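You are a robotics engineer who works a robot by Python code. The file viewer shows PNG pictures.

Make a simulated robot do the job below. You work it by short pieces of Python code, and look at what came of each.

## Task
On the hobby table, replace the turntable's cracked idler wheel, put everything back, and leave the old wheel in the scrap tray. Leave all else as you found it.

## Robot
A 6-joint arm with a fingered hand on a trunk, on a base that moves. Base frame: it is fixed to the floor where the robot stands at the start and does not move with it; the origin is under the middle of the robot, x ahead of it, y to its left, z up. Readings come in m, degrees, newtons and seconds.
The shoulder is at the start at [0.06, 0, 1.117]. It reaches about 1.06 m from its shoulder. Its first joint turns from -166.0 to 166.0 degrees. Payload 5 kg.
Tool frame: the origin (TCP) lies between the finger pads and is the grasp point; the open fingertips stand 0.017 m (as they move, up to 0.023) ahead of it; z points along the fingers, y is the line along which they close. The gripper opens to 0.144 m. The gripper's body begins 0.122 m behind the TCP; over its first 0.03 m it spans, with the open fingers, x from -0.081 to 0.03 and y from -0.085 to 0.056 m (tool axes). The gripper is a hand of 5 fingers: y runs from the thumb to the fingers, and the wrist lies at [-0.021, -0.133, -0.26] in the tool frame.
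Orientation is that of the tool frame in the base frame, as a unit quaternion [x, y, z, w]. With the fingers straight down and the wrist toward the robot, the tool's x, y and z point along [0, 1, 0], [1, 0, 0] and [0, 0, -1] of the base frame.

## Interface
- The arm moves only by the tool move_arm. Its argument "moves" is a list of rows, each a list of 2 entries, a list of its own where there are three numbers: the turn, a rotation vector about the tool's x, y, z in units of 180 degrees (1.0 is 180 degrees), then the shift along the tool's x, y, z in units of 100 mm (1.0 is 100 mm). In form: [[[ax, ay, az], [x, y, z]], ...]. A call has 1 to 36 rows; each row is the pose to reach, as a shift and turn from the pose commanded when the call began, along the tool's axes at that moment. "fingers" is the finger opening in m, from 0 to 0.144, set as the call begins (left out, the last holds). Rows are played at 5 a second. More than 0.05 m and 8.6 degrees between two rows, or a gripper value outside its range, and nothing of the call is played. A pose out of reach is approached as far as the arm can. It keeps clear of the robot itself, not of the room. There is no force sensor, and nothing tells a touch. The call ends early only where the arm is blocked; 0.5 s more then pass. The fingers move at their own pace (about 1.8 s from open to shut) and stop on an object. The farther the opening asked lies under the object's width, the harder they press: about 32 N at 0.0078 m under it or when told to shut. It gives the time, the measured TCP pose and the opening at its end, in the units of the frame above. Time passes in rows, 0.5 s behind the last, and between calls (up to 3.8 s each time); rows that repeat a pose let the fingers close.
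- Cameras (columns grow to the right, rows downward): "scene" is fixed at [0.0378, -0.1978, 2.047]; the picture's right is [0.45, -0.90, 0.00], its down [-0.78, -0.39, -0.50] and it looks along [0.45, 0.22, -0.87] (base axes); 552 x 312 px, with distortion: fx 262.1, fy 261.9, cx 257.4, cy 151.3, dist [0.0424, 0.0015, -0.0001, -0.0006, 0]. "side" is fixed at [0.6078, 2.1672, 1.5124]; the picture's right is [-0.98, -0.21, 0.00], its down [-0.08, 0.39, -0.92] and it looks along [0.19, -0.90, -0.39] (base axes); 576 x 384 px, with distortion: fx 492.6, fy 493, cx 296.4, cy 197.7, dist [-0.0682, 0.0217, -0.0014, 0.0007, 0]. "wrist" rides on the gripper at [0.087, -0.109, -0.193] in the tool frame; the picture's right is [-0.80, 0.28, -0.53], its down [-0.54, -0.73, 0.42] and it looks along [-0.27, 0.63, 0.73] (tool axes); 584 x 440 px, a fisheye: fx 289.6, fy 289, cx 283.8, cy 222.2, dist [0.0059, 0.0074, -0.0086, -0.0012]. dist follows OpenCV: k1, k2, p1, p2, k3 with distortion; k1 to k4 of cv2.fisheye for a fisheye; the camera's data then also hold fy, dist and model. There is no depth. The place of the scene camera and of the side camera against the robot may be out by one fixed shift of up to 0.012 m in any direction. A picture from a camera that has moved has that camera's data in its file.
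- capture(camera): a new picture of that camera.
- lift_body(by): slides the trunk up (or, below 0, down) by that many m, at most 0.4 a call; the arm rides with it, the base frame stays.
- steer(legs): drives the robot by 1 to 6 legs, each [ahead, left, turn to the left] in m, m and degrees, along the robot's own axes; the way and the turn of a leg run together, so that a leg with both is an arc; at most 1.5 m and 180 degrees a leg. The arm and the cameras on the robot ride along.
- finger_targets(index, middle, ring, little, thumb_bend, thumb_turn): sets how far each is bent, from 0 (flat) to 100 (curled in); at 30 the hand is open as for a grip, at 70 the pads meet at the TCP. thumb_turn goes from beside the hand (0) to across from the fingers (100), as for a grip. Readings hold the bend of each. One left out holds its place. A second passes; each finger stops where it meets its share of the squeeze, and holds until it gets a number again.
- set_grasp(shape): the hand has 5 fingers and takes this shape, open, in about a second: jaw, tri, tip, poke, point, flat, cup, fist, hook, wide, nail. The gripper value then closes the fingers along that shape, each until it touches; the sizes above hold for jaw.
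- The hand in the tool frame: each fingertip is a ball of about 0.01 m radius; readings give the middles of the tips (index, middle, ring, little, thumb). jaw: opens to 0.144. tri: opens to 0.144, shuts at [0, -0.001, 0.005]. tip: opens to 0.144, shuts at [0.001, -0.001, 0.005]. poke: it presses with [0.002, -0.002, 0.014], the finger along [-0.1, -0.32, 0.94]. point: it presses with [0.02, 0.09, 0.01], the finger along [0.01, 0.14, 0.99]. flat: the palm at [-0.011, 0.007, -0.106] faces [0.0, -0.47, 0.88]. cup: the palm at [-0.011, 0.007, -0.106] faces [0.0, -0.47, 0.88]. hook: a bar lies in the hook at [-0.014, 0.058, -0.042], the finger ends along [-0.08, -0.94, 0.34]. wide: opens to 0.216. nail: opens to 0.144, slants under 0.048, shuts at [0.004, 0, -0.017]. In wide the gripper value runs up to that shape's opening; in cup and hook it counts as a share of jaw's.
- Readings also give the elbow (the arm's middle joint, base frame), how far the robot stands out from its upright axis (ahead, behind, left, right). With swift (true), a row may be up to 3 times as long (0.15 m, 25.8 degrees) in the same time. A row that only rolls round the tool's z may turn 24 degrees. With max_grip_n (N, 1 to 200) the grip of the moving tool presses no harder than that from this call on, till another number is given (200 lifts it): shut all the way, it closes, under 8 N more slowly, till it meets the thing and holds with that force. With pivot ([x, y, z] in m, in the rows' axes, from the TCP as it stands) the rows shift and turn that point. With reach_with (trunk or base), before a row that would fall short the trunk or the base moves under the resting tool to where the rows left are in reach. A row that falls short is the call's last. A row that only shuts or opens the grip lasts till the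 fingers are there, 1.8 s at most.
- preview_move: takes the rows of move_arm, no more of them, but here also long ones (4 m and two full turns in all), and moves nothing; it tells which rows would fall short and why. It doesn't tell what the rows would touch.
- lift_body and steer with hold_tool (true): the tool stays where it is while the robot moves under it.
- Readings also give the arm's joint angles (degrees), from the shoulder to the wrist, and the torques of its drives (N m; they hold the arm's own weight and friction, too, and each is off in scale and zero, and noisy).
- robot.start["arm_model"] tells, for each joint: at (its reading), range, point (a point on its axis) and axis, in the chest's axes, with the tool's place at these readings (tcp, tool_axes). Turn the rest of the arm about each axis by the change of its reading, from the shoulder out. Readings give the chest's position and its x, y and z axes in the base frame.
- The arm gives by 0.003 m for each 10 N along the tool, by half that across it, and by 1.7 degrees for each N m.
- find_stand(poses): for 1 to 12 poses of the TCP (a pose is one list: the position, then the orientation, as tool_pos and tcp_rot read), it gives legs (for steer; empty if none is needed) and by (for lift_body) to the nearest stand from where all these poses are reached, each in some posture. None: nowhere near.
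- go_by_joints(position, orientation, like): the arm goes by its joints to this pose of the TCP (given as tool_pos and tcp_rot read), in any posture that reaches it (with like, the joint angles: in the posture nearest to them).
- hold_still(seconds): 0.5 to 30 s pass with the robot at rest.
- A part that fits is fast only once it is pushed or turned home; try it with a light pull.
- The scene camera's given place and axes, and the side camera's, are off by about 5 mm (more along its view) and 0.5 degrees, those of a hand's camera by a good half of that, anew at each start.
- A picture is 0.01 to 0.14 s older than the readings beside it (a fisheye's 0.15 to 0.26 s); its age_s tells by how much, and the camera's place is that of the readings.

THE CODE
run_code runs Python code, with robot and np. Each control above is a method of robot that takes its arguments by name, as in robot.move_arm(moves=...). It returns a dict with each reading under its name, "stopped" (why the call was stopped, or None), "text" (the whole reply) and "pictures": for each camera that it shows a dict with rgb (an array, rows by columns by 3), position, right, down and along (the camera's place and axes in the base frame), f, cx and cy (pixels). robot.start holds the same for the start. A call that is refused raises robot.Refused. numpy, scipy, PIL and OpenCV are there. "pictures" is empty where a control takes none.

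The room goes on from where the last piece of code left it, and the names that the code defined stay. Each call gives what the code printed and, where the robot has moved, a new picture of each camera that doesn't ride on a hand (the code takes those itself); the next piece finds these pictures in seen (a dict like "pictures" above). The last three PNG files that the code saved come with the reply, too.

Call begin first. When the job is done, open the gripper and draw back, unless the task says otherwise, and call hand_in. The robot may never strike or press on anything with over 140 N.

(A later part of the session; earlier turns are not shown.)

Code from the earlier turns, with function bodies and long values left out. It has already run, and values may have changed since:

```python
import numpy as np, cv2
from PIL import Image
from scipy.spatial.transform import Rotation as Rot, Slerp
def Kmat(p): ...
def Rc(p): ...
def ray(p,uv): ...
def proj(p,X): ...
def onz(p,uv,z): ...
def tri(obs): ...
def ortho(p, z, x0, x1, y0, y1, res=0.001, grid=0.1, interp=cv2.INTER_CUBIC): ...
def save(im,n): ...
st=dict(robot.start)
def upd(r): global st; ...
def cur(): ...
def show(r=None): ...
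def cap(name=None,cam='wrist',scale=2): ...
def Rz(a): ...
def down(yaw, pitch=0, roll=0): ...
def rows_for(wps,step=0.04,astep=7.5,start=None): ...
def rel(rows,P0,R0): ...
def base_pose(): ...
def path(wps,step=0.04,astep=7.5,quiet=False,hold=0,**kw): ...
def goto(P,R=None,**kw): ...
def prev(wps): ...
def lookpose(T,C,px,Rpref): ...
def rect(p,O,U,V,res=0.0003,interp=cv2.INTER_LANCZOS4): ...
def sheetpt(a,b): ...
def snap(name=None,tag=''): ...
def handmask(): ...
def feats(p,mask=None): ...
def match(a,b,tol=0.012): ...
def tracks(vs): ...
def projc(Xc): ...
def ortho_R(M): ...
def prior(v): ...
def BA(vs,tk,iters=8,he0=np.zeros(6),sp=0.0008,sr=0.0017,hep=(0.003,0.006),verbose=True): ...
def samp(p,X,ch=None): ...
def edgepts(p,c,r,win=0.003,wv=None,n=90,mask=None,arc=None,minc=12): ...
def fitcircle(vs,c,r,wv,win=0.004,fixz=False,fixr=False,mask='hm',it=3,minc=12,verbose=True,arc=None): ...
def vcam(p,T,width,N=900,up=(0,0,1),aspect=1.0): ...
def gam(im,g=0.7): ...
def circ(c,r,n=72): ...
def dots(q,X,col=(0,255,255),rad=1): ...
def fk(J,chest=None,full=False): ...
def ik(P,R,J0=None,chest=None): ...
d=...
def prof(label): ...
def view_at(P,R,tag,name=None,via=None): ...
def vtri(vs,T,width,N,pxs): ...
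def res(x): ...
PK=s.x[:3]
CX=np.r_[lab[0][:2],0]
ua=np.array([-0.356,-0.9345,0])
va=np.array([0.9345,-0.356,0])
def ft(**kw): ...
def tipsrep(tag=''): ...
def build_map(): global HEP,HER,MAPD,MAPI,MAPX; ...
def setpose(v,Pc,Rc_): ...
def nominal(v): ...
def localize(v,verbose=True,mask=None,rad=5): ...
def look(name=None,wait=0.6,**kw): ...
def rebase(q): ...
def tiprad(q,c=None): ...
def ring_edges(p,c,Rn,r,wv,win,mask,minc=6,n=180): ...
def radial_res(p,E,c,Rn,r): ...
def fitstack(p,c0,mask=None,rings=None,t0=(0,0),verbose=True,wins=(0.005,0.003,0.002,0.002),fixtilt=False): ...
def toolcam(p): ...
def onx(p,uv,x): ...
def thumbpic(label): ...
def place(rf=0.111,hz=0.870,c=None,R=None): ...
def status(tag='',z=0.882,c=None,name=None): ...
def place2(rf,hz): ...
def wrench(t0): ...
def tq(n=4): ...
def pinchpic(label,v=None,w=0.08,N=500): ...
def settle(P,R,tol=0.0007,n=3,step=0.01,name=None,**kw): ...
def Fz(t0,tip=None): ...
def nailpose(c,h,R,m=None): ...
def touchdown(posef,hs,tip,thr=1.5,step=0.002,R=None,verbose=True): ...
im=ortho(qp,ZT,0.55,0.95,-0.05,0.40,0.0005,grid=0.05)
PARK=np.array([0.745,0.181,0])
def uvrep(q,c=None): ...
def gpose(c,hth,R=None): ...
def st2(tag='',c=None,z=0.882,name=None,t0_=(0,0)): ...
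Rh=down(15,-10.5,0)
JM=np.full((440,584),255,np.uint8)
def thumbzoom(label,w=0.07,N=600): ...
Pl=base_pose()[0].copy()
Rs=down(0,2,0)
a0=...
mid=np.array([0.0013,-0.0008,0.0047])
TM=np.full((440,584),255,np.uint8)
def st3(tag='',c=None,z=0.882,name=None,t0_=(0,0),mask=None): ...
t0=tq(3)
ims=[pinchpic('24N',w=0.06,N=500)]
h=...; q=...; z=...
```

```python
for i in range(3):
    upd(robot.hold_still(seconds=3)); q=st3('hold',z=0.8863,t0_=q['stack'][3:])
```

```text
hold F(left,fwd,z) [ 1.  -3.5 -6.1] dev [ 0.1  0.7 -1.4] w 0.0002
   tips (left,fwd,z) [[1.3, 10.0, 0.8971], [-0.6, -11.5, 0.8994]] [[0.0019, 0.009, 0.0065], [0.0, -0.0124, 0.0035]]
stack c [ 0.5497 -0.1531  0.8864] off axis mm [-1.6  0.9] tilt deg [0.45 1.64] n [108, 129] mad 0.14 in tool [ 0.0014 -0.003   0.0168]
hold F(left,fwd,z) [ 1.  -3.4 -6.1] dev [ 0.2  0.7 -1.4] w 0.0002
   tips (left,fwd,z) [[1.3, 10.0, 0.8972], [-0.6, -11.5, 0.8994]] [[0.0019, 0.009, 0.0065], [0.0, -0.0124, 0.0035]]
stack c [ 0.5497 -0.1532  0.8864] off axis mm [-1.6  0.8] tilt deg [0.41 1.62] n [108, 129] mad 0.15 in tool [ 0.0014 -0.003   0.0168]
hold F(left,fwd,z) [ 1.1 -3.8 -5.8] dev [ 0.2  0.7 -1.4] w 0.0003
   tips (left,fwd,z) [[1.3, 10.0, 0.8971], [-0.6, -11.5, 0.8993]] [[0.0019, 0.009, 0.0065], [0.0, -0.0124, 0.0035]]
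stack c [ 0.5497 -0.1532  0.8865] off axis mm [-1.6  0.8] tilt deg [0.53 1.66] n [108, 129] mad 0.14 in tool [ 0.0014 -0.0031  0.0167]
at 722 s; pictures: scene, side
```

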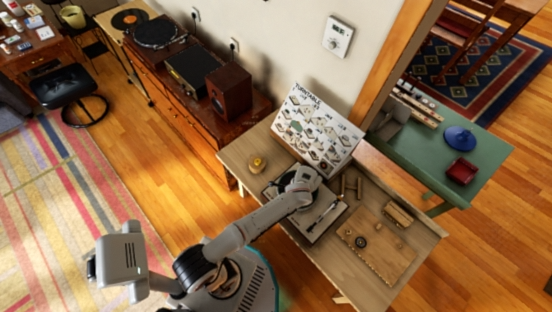

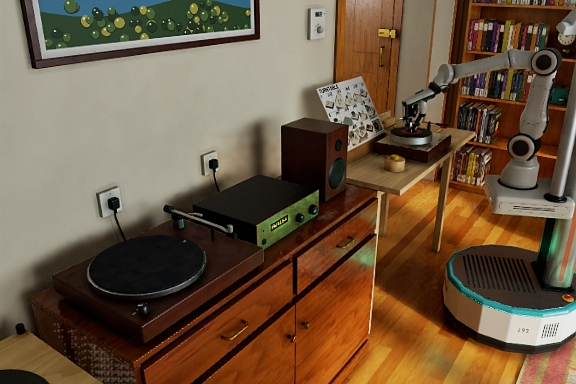

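```python
liftlog=[]
z=0.8865
for h in (0.905,0.910,0.915,0.920):
    goto(nailpose(CX,h,Rs),Rs,step=0.001,hold=1,quiet=True); q=st3('h %.3f'%h,z=z+0.005,t0_=q['stack'][3:]); z=q['stack'][2]; liftlog.append((h,q['stack'],q['T']))
    if np.abs(q['stack'][3:]).max()>np.radians(5): break
s=vcam(cap(cam='side'),CX+[0,0,0.89],0.35,1000,aspect=0.6); save(gam(s['rgb'],0.6),'a.png')
save(cv2.resize(q['rgb'],None,fx=2,fy=2,interpolation=cv2.INTER_CUBIC),'w.png')
```

```text
h 0.905 F(left,fwd,z) [ 1.3 -4.1 -6.1] dev [1.4 0.8 1.1] w 0.0004
   tips (left,fwd,z) [[1.5, 11.3, 0.9047], [-0.4, -10.2, 0.9069]] [[0.0019, 0.009, 0.0065], [0.0, -0.0124, 0.0035]]
stack c [ 0.5504 -0.1535  0.8939] off axis mm [-0.9  0.5] tilt deg [0.77 2.24] n [107, 129] mad 0.15 in tool [ 0.0009 -0.0036  0.0169]
h 0.910 F(left,fwd,z) [ 1.  -4.2 -5.8] dev [0.6 0.9 0.7] w 0.0005
   tips (left,fwd,z) [[1.5, 10.5, 0.9093], [-0.4, -11.0, 0.9115]] [[0.0019, 0.009, 0.0065], [0.0, -0.0124, 0.0035]]
stack c [ 0.5497 -0.1537  0.8984] off axis mm [-1.6  0.3] tilt deg [0.08 1.75] n [107, 128] mad 0.14 in tool [ 0.0006 -0.0034  0.0169]
h 0.915 F(left,fwd,z) [ 0.8 -4.5 -6.2] dev [0.1 0.8 0.8] w 0.0005
   tips (left,fwd,z) [[1.4, 10.0, 0.9144], [-0.5, -11.5, 0.9166]] [[0.0019, 0.009, 0.0065], [0.0, -0.0124, 0.0035]]
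stack c [ 0.5493 -0.1539  0.9034] off axis mm [-2.1  0.1] tilt deg [-0.47  1.81] n [107, 128] mad 0.14 in tool [ 0.0006 -0.0034  0.017 ]
h 0.920 F(left,fwd,z) [ 0.9 -4.3 -6.3] dev [0.3 1.3 0.2] w 0.0003
   tips (left,fwd,z) [[1.9, 10.2, 0.9188], [0.8, -10.7, 0.9207]] [[0.0019, 0.009, 0.0065], [0.0008, -0.0118, 0.0038]]
stack c [ 0.5496 -0.1531  0.9074] off axis mm [-1.7  0.9] tilt deg [-0.39  1.36] n [107, 128] mad 0.13 in tool [ 0.0009 -0.0033  0.0174]
at 732 s; pictures: scene, side, a.png, w.png
```

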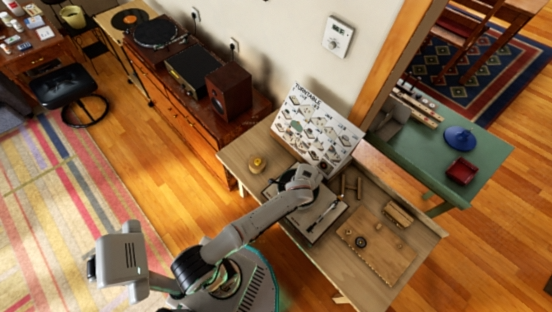

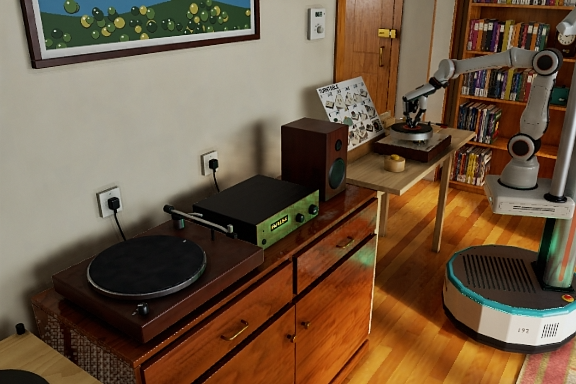

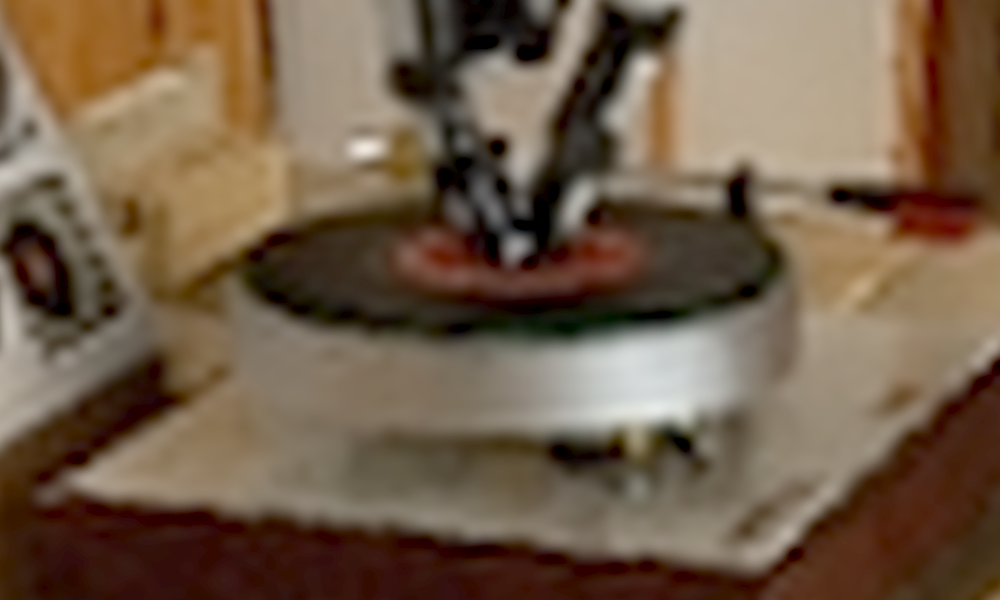

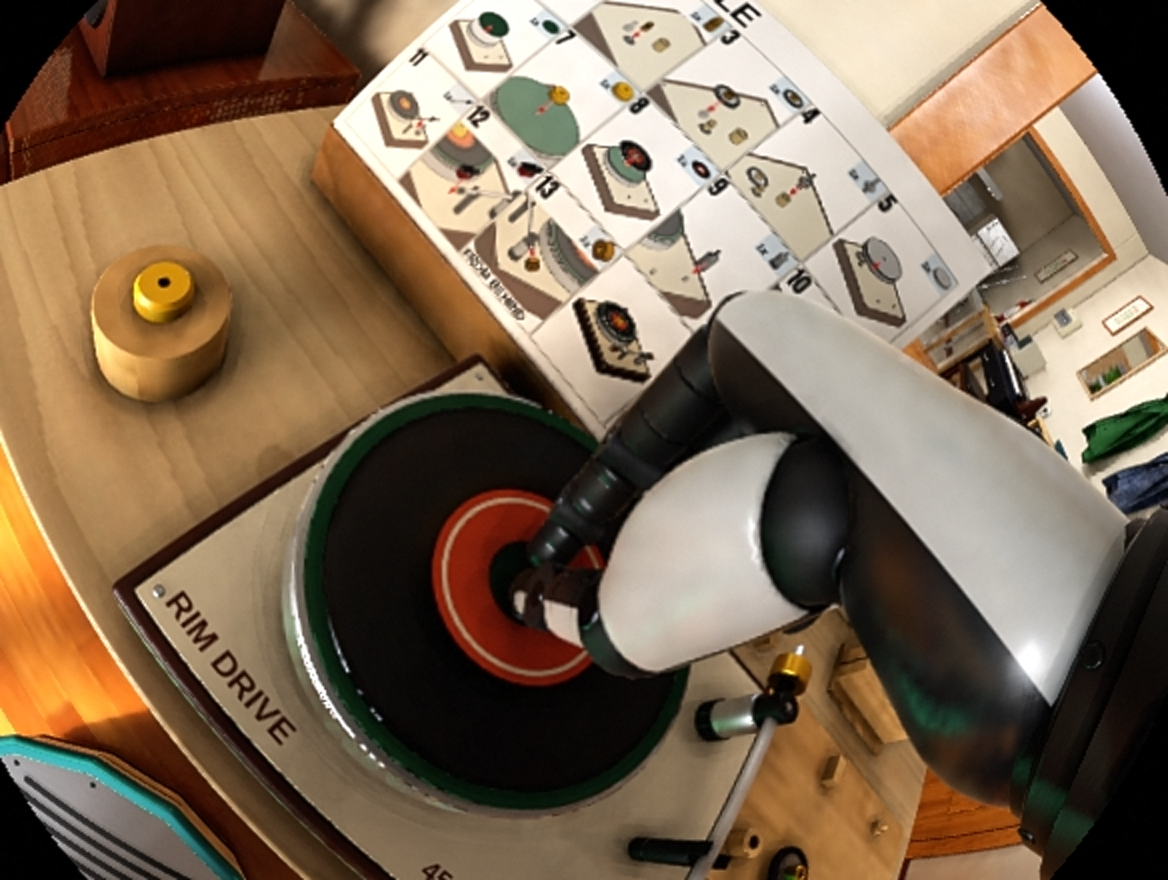

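```python
def smooth(P1,R1=None,vmax=0.03,**kw):
    P0,R0_=base_pose(); R1=R0_ if R1 is None else R1; P1=np.array(P1,float)
    rv=(R0_.inv()*R1).as_rotvec(); T=max(np.linalg.norm(P1-P0)/vmax,np.degrees(np.linalg.norm(rv))/10)*np.pi/2; N=int(min(36,max(3,np.ceil(T*5))))
    s=(1-np.cos(np.pi*np.arange(1,N+1)/N))/2
    return path([(P0+(P1-P0)*a,R0_*Rot.from_rotvec(rv*a)) for a in s],step=0.05,astep=8.5,quiet=True,**kw)
J=None
for c,h in ((CX,0.937),((CX+PARK)/2,0.937),(PARK,0.91),(PARK,0.823)):
    J,e_,s=ik(nailpose(c,h,Rs),Rs,J); print(J.round(0),round(e_,4),round(s,3))
smooth(nailpose(CX,0.937,Rs),vmax=0.01); q=st3('top',z=0.9245,t0_=q['stack'][3:]); liftlog.append((0.937,q['stack'],q['T']))
def carry_check(tag,h):
    global q
    P,R=base_pose(); c=P+R.apply([0.001,-0.0033,0.017])
    q=st3(tag,c=np.r_[(P+R.apply(mid))[:2],0],z=c[2],t0_=q['stack'][3:]); return q
c1=CX-0.12*ua+0.005*va
smooth(nailpose(c1,0.937,Rs),vmax=0.03); carry_check('c1',0.937)
s=vcam(cap(cam='side'),c1+[0,0,0.89],0.45,1000,aspect=0.6); save(gam(s['rgb'],0.6),'a.png')
```

```text
[ 27.  -9.   0. 112.  11.  51. -53.] 0.0 0.09
[  1.   0.   0. 103. -10.  44. -13.] 0.0 0.084
[-16.  20.   0.  81. -28.  48.  12.] 0.0 0.091
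[-16.  23.   0.  90. -29.  36.  21.] 0.0 0.073
top F(left,fwd,z) [ 1.  -4.9 -6.4] dev [0.2 0.8 0.7] w 0.0003
   tips (left,fwd,z) [[1.4, 10.1, 0.9363], [0.3, -10.8, 0.9382]] [[0.0019, 0.009, 0.0065], [0.0008, -0.0118, 0.0038]]
stack c [ 0.5494 -0.1537  0.925 ] off axis mm [-1.9  0.3] tilt deg [-0.37  1.44] n [107, 128] mad 0.14 in tool [ 0.0008 -0.0033  0.0174]
c1 F(left,fwd,z) [ 0.9 -4.7 -7.2] dev [0.5 0.8 1.5] w 0.0003
   tips (left,fwd,z) [[1.4, 10.4, 0.9371], [0.9, -10.1, 0.939]] [[0.0019, 0.009, 0.0065], [0.0014, -0.0114, 0.0038]]
stack c [ 0.5973 -0.0434  0.9257] off axis mm [ 46.  110.6] tilt deg [-0.12  1.61] n [107, 128] mad 0.13 in tool [ 0.0007 -0.0032  0.0174]
at 744 s; pictures: scene, side, a.png
```

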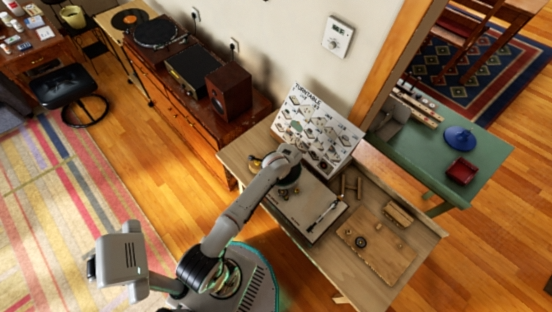

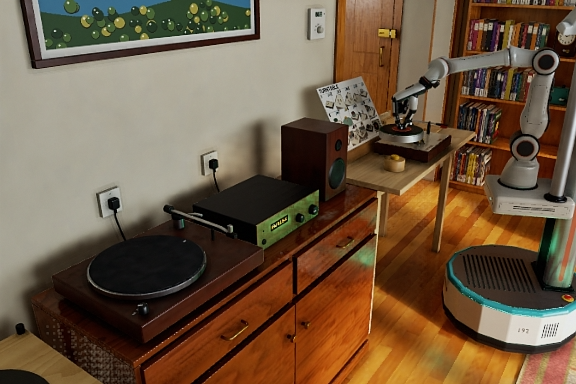

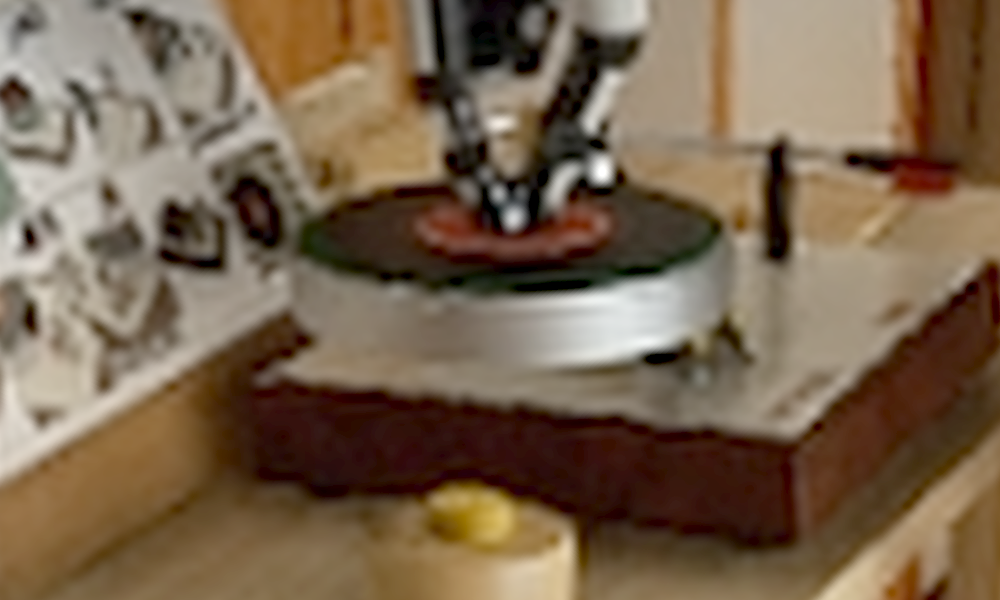

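```python
import inspect
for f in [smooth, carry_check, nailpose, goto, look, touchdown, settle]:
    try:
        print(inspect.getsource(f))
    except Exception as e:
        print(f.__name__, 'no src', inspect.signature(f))
print(PARK, c1, mid)
print({k:st[k] for k in st if k not in ('text','pictures')})
```

```text
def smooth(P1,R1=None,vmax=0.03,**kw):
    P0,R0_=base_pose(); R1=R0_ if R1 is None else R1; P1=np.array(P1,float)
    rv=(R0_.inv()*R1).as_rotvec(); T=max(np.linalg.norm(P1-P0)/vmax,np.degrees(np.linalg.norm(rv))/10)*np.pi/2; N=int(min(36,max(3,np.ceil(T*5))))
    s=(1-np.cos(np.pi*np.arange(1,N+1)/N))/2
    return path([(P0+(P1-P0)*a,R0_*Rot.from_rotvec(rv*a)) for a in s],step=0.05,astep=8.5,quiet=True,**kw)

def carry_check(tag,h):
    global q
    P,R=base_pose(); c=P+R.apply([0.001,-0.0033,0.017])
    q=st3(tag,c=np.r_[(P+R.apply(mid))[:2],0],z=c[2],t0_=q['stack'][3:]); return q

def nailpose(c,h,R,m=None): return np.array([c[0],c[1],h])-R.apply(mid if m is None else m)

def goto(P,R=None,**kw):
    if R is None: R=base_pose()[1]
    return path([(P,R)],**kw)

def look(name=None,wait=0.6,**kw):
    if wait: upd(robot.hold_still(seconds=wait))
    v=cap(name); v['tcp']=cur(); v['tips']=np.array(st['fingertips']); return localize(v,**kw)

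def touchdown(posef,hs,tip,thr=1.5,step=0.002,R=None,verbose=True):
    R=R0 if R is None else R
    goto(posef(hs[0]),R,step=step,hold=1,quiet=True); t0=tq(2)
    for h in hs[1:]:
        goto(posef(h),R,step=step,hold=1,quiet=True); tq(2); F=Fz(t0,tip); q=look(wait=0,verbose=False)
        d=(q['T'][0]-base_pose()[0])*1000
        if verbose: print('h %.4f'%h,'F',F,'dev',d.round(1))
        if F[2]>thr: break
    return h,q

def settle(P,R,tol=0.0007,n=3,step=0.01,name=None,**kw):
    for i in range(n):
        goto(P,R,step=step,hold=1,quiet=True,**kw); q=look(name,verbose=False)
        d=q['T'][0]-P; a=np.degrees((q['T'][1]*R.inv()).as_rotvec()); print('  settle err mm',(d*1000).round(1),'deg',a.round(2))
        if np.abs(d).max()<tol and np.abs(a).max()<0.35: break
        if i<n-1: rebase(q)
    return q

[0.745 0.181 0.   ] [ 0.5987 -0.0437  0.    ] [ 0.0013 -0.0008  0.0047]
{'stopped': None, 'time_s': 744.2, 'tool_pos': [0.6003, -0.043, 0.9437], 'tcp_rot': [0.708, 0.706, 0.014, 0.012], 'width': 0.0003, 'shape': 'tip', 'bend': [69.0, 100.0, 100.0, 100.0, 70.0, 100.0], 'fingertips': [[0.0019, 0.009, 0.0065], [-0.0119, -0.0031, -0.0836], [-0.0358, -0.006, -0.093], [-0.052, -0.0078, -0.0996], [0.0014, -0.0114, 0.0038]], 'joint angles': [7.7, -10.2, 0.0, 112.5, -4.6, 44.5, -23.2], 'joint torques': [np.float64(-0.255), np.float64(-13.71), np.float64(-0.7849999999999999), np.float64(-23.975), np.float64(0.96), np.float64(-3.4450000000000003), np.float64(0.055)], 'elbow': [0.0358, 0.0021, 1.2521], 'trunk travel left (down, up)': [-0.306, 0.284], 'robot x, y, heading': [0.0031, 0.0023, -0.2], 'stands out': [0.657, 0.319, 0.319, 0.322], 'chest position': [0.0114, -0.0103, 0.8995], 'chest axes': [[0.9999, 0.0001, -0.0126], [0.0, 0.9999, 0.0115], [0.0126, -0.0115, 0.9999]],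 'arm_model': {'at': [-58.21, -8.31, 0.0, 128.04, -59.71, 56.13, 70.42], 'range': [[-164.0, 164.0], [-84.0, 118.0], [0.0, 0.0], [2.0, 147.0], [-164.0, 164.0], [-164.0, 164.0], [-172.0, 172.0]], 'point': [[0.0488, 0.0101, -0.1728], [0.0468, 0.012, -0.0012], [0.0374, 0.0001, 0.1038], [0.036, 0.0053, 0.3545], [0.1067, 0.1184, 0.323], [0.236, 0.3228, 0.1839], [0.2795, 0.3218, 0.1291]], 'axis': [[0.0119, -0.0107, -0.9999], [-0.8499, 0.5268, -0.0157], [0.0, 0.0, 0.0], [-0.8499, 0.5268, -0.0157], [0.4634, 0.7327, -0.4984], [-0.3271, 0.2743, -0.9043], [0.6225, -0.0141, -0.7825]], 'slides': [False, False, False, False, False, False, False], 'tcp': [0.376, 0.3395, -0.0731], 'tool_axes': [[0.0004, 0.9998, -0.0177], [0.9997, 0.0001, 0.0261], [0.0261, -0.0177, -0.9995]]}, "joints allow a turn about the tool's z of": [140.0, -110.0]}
at 744 s; pictures: none, as the robot has not moved
```

```python
q=carry_check('hold0',0.937)
s=cap('s0','scene'); d=cap('d0','side')
from PIL import Image
im=Image.fromarray(s['rgb']).resize((552*2,312*2),Image.LANCZOS); im.save('sc.png')
im=Image.fromarray(d['rgb']).resize((576*2,384*2),Image.LANCZOS); im.save('sd.png')
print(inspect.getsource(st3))
```

```text
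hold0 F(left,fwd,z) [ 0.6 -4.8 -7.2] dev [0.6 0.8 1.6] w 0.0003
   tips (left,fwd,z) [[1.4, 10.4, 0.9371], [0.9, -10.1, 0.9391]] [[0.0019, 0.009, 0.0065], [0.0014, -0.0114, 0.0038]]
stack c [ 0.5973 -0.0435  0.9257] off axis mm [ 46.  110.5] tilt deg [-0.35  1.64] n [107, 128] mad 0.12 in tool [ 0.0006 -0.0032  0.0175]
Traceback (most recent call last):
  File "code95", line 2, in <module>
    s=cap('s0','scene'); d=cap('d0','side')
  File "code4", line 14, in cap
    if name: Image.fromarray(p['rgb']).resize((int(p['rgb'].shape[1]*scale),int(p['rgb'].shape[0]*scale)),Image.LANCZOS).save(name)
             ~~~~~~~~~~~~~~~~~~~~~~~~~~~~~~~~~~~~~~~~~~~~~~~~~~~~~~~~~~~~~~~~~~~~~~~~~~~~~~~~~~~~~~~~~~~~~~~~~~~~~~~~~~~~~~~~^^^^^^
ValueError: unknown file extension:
at 745 s; pictures: scene, side
```

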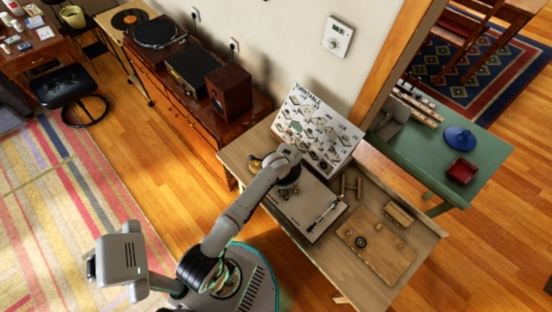

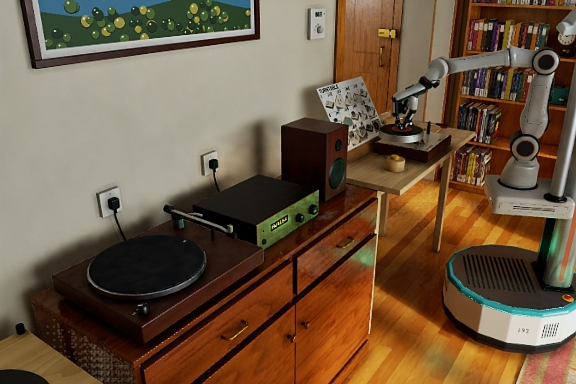

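```python
Image.fromarray(q['rgb']).resize((584*2,440*2),Image.LANCZOS).save('w.png')
s=cap(None,'scene')
Image.fromarray(s['rgb'][120:300,200:460]).resize((260*5,180*5),Image.LANCZOS).save('sc.png')
```

```text
at 745 s; pictures: w.png, sc.png
```

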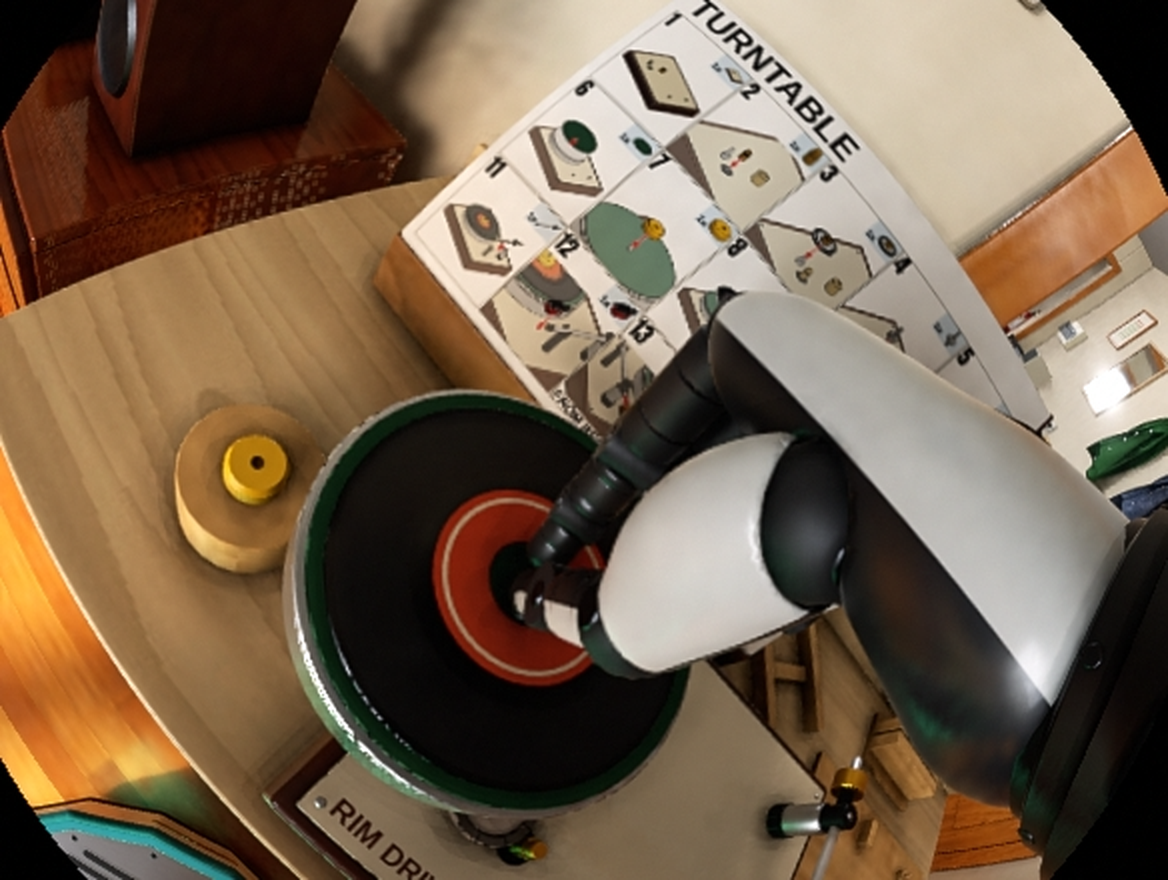

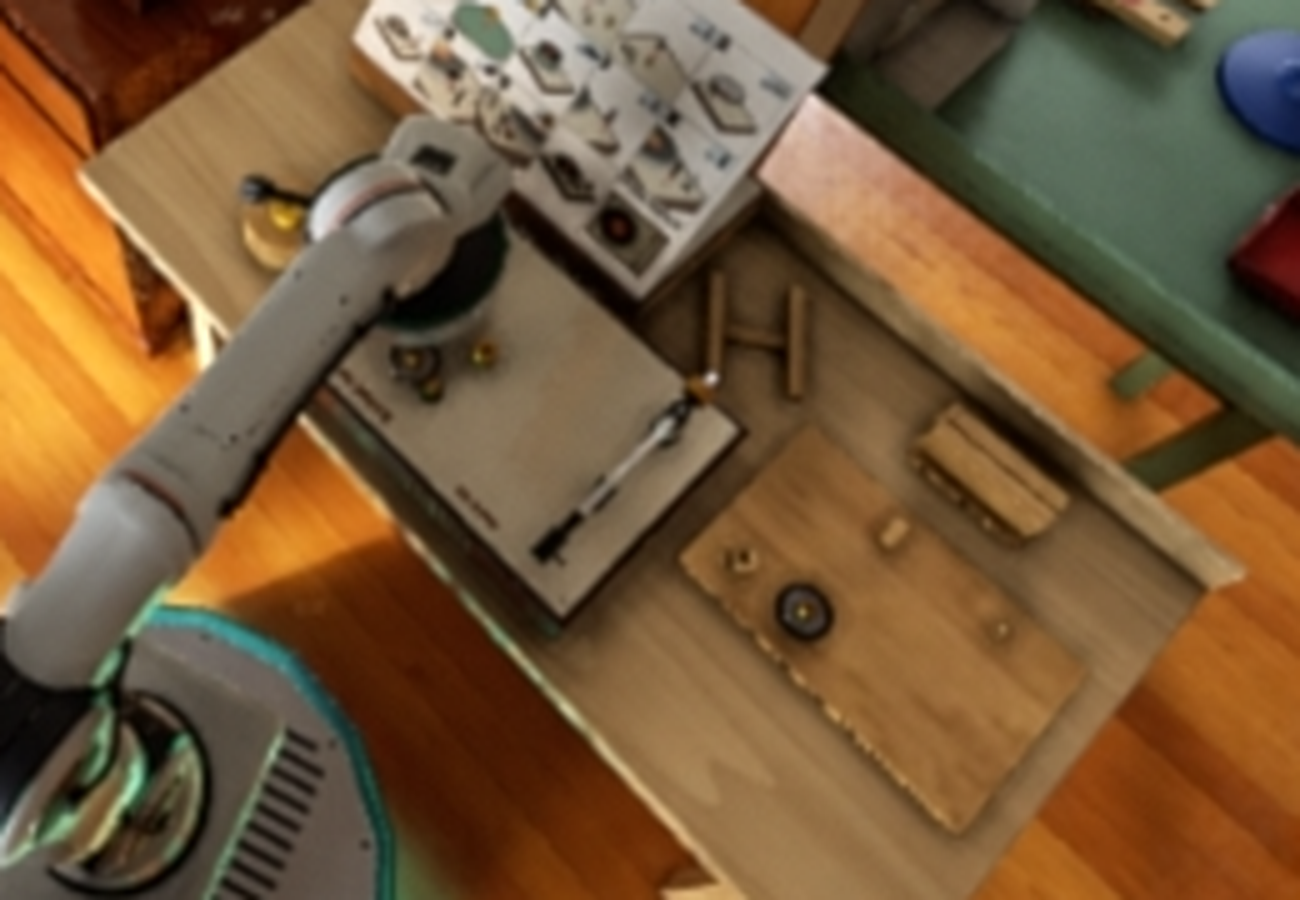

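```python
c2=CX-0.24*ua+0.04*va
smooth(nailpose(c2,0.937,Rs),Rs)
q=carry_check('c2',0.937)
Image.fromarray(q['rgb']).resize((584*2,440*2),Image.LANCZOS).save('w.png')
s=cap(None,'scene')
Image.fromarray(s['rgb'][120:300,200:460]).resize((260*5,180*5),Image.LANCZOS).save('sc.png')
d=cap(None,'side')
Image.fromarray(d['rgb'][70:210,330:490]).resize((160*7,140*7),Image.LANCZOS).save('sd.png')
```

```text
c2 F(left,fwd,z) [  0.8   1.2 -12. ] dev [-0.1  0.5  1.4] w 0.0003
   tips (left,fwd,z) [[1.1, 9.7, 0.937], [-0.7, -11.0, 0.9389]] [[0.0019, 0.009, 0.0065], [0.0001, -0.0116, 0.0039]]
stack c [0.6721 0.0555 0.9255] off axis mm [120.8 209.5] tilt deg [-0.07  1.64] n [106, 128] mad 0.12 in tool [ 0.0002 -0.0031  0.0176]
at 754 s; pictures: scene, side, w.png, sc.png, sd.png
```

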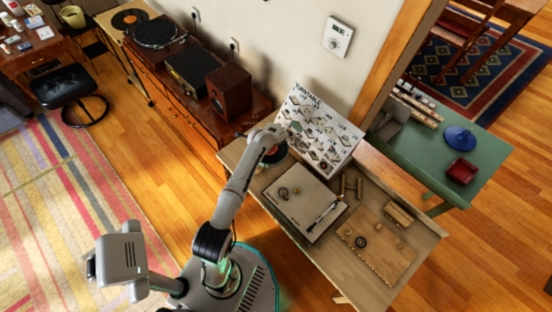

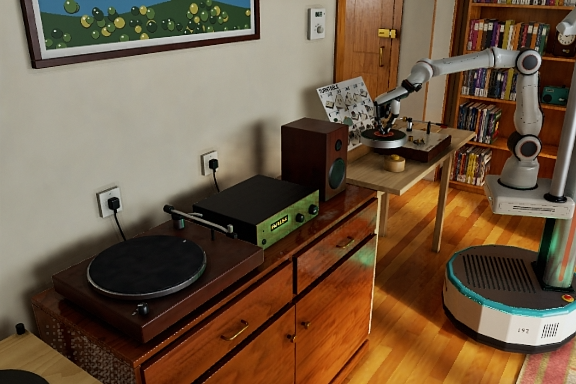

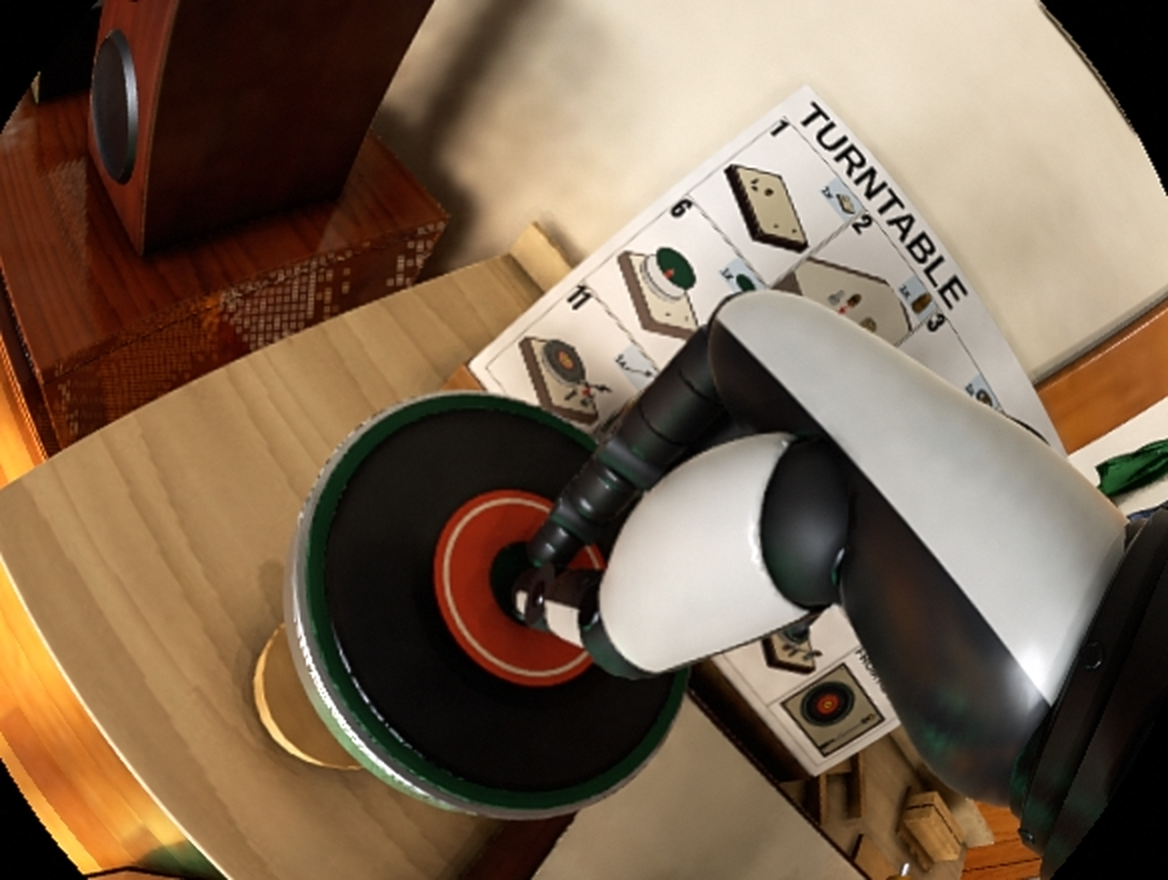

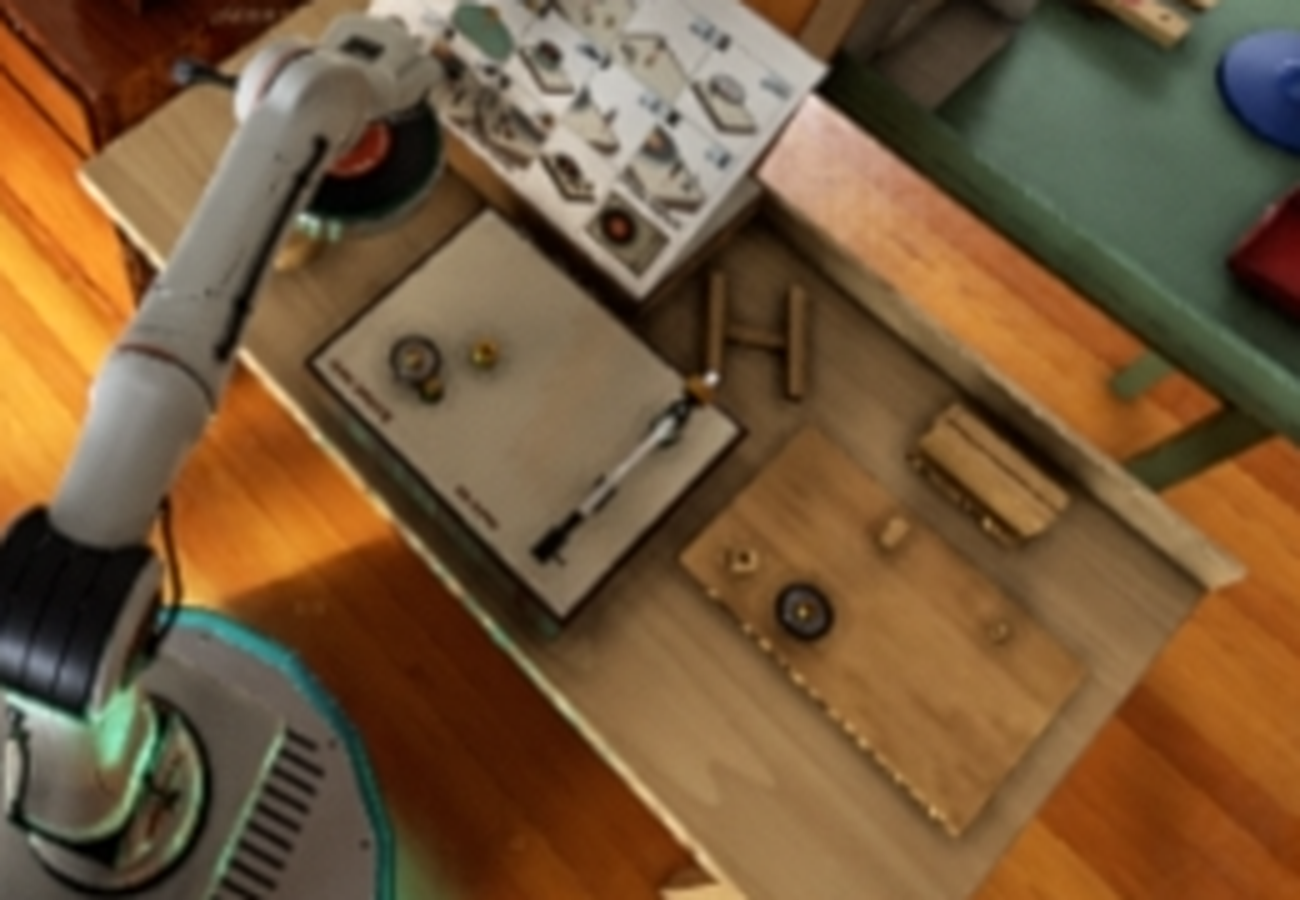

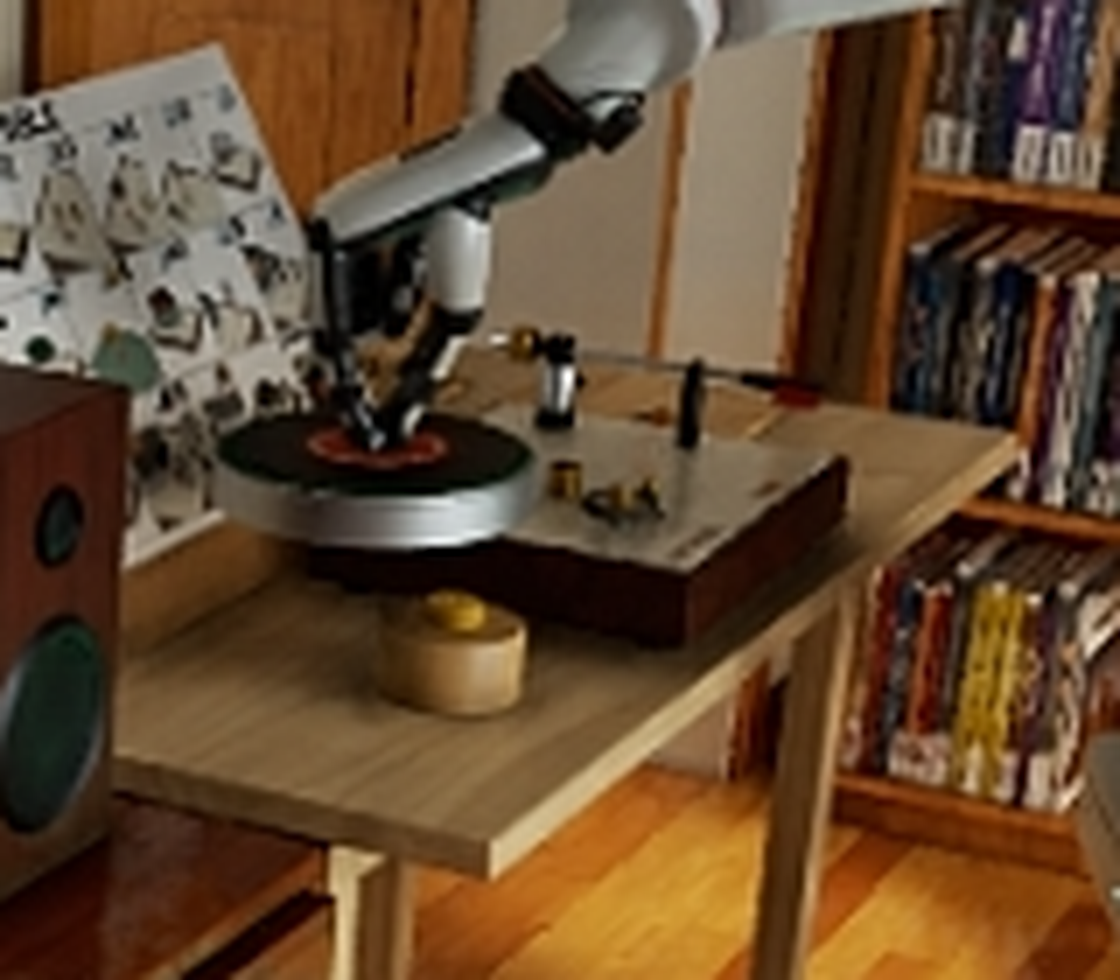

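```python
import cv2
im=cv2.resize(gam(q['rgb']),None,fx=2,fy=2,interpolation=cv2.INTER_CUBIC)
th=np.linspace(0,2*np.pi,100)
for c,r,z,col in [(PARK,0.0995,0.7755,(255,0,0)),(PARK,0.0995,0.84,(0,255,255)),(PK,0.044,0.7755,(0,0,255)),(PK,0.044,0.8246,(0,0,255))]:
    P=np.c_[c[0]+r*np.cos(th),c[1]+r*np.sin(th),np.full(100,z)]
    px=np.array([proj(q,p) for p in P]).reshape(-1,2)
    for p in px: cv2.circle(im,(int(p[0]*2+0.5),int(p[1]*2+0.5)),1,col,-1)
save(im,'w.png')
```

```text
at 754 s; pictures: w.png
```

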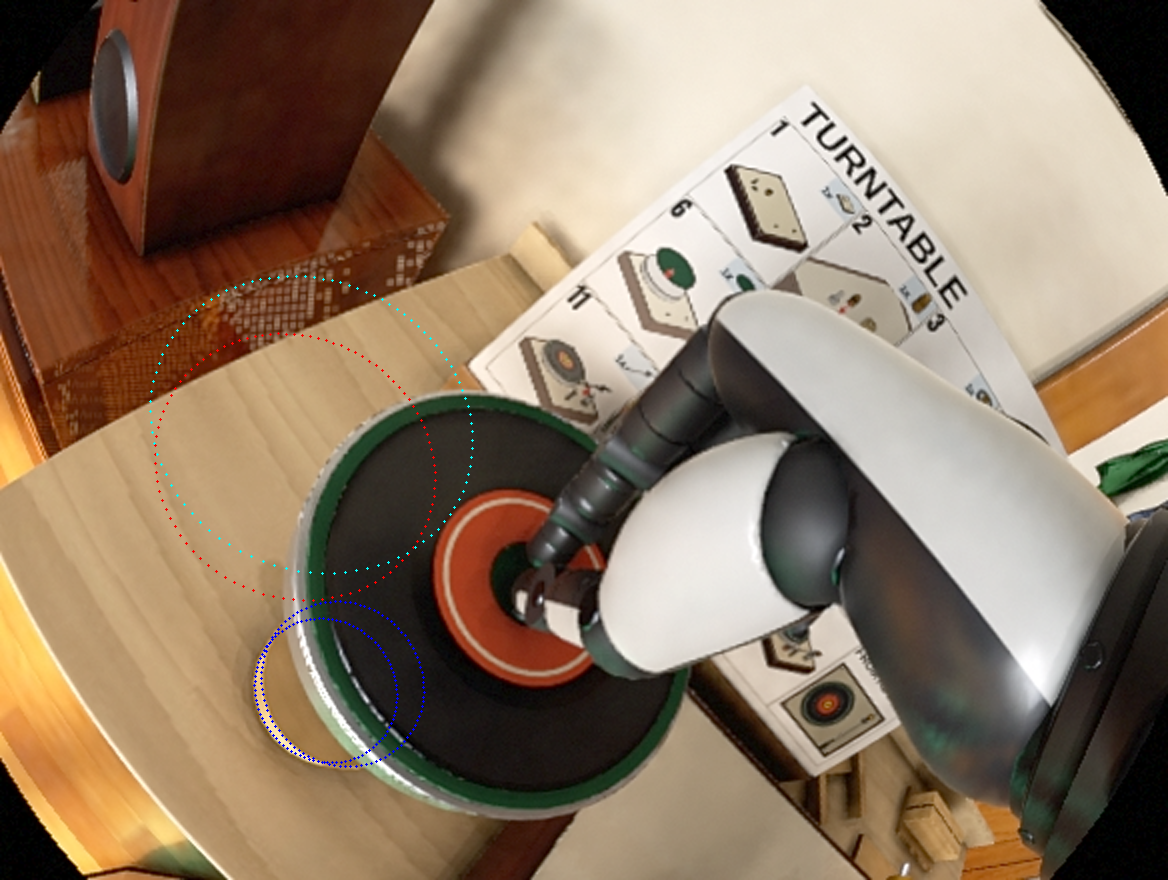

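```python
for z in (0.65,0.7,0.75): print(z,onz(q,np.array([145/2,255/2]),z),onz(q,np.array([343/2,197/2]),z))
smooth(nailpose(PARK,0.925,Rs),Rs)
q=carry_check('park_hi',0.925)
def overlay(q,items,name='w.png',g=0.7):
    im=cv2.resize(gam(q['rgb'],g),None,fx=2,fy=2,interpolation=cv2.INTER_CUBIC)
    for c,r,z,col in items:
        for p in proj(q,circ([c[0],c[1],z],r,100)): cv2.circle(im,(int(p[0]*2+1),int(p[1]*2+1)),1,col,-1)
    save(im,name)
overlay(q,[(PARK,0.0995,0.7755,(255,0,0)),(PK,0.044,0.8246,(0,0,255))])
d=cap(None,'side')
Image.fromarray(d['rgb'][70:210,330:490]).resize((160*7,140*7),Image.LANCZOS).save('sd.png')
```

```text
0.65 [0.8902 0.4649 0.65  ] [1.1408 0.3615 0.65  ]
0.7 [0.8559 0.4312 0.7   ] [1.0805 0.3385 0.7   ]
0.75 [0.8217 0.3975 0.75  ] [1.0202 0.3156 0.75  ]
park_hi F(left,fwd,z) [  3.1   7.7 -17.1] dev [-0.1  0.5  2.4] w 0.0003
   tips (left,fwd,z) [[1.1, 9.8, 0.9259], [-0.5, -11.2, 0.9279]] [[0.0019, 0.009, 0.0065], [0.0003, -0.0119, 0.0038]]
stack c [0.743  0.1806 0.9142] off axis mm [191.7 334.6] tilt deg [0.12 1.81] n [107, 128] mad 0.11 in tool [ 0.0004 -0.0032  0.0178]
at 763 s; pictures: scene, side, w.png, sd.png
```

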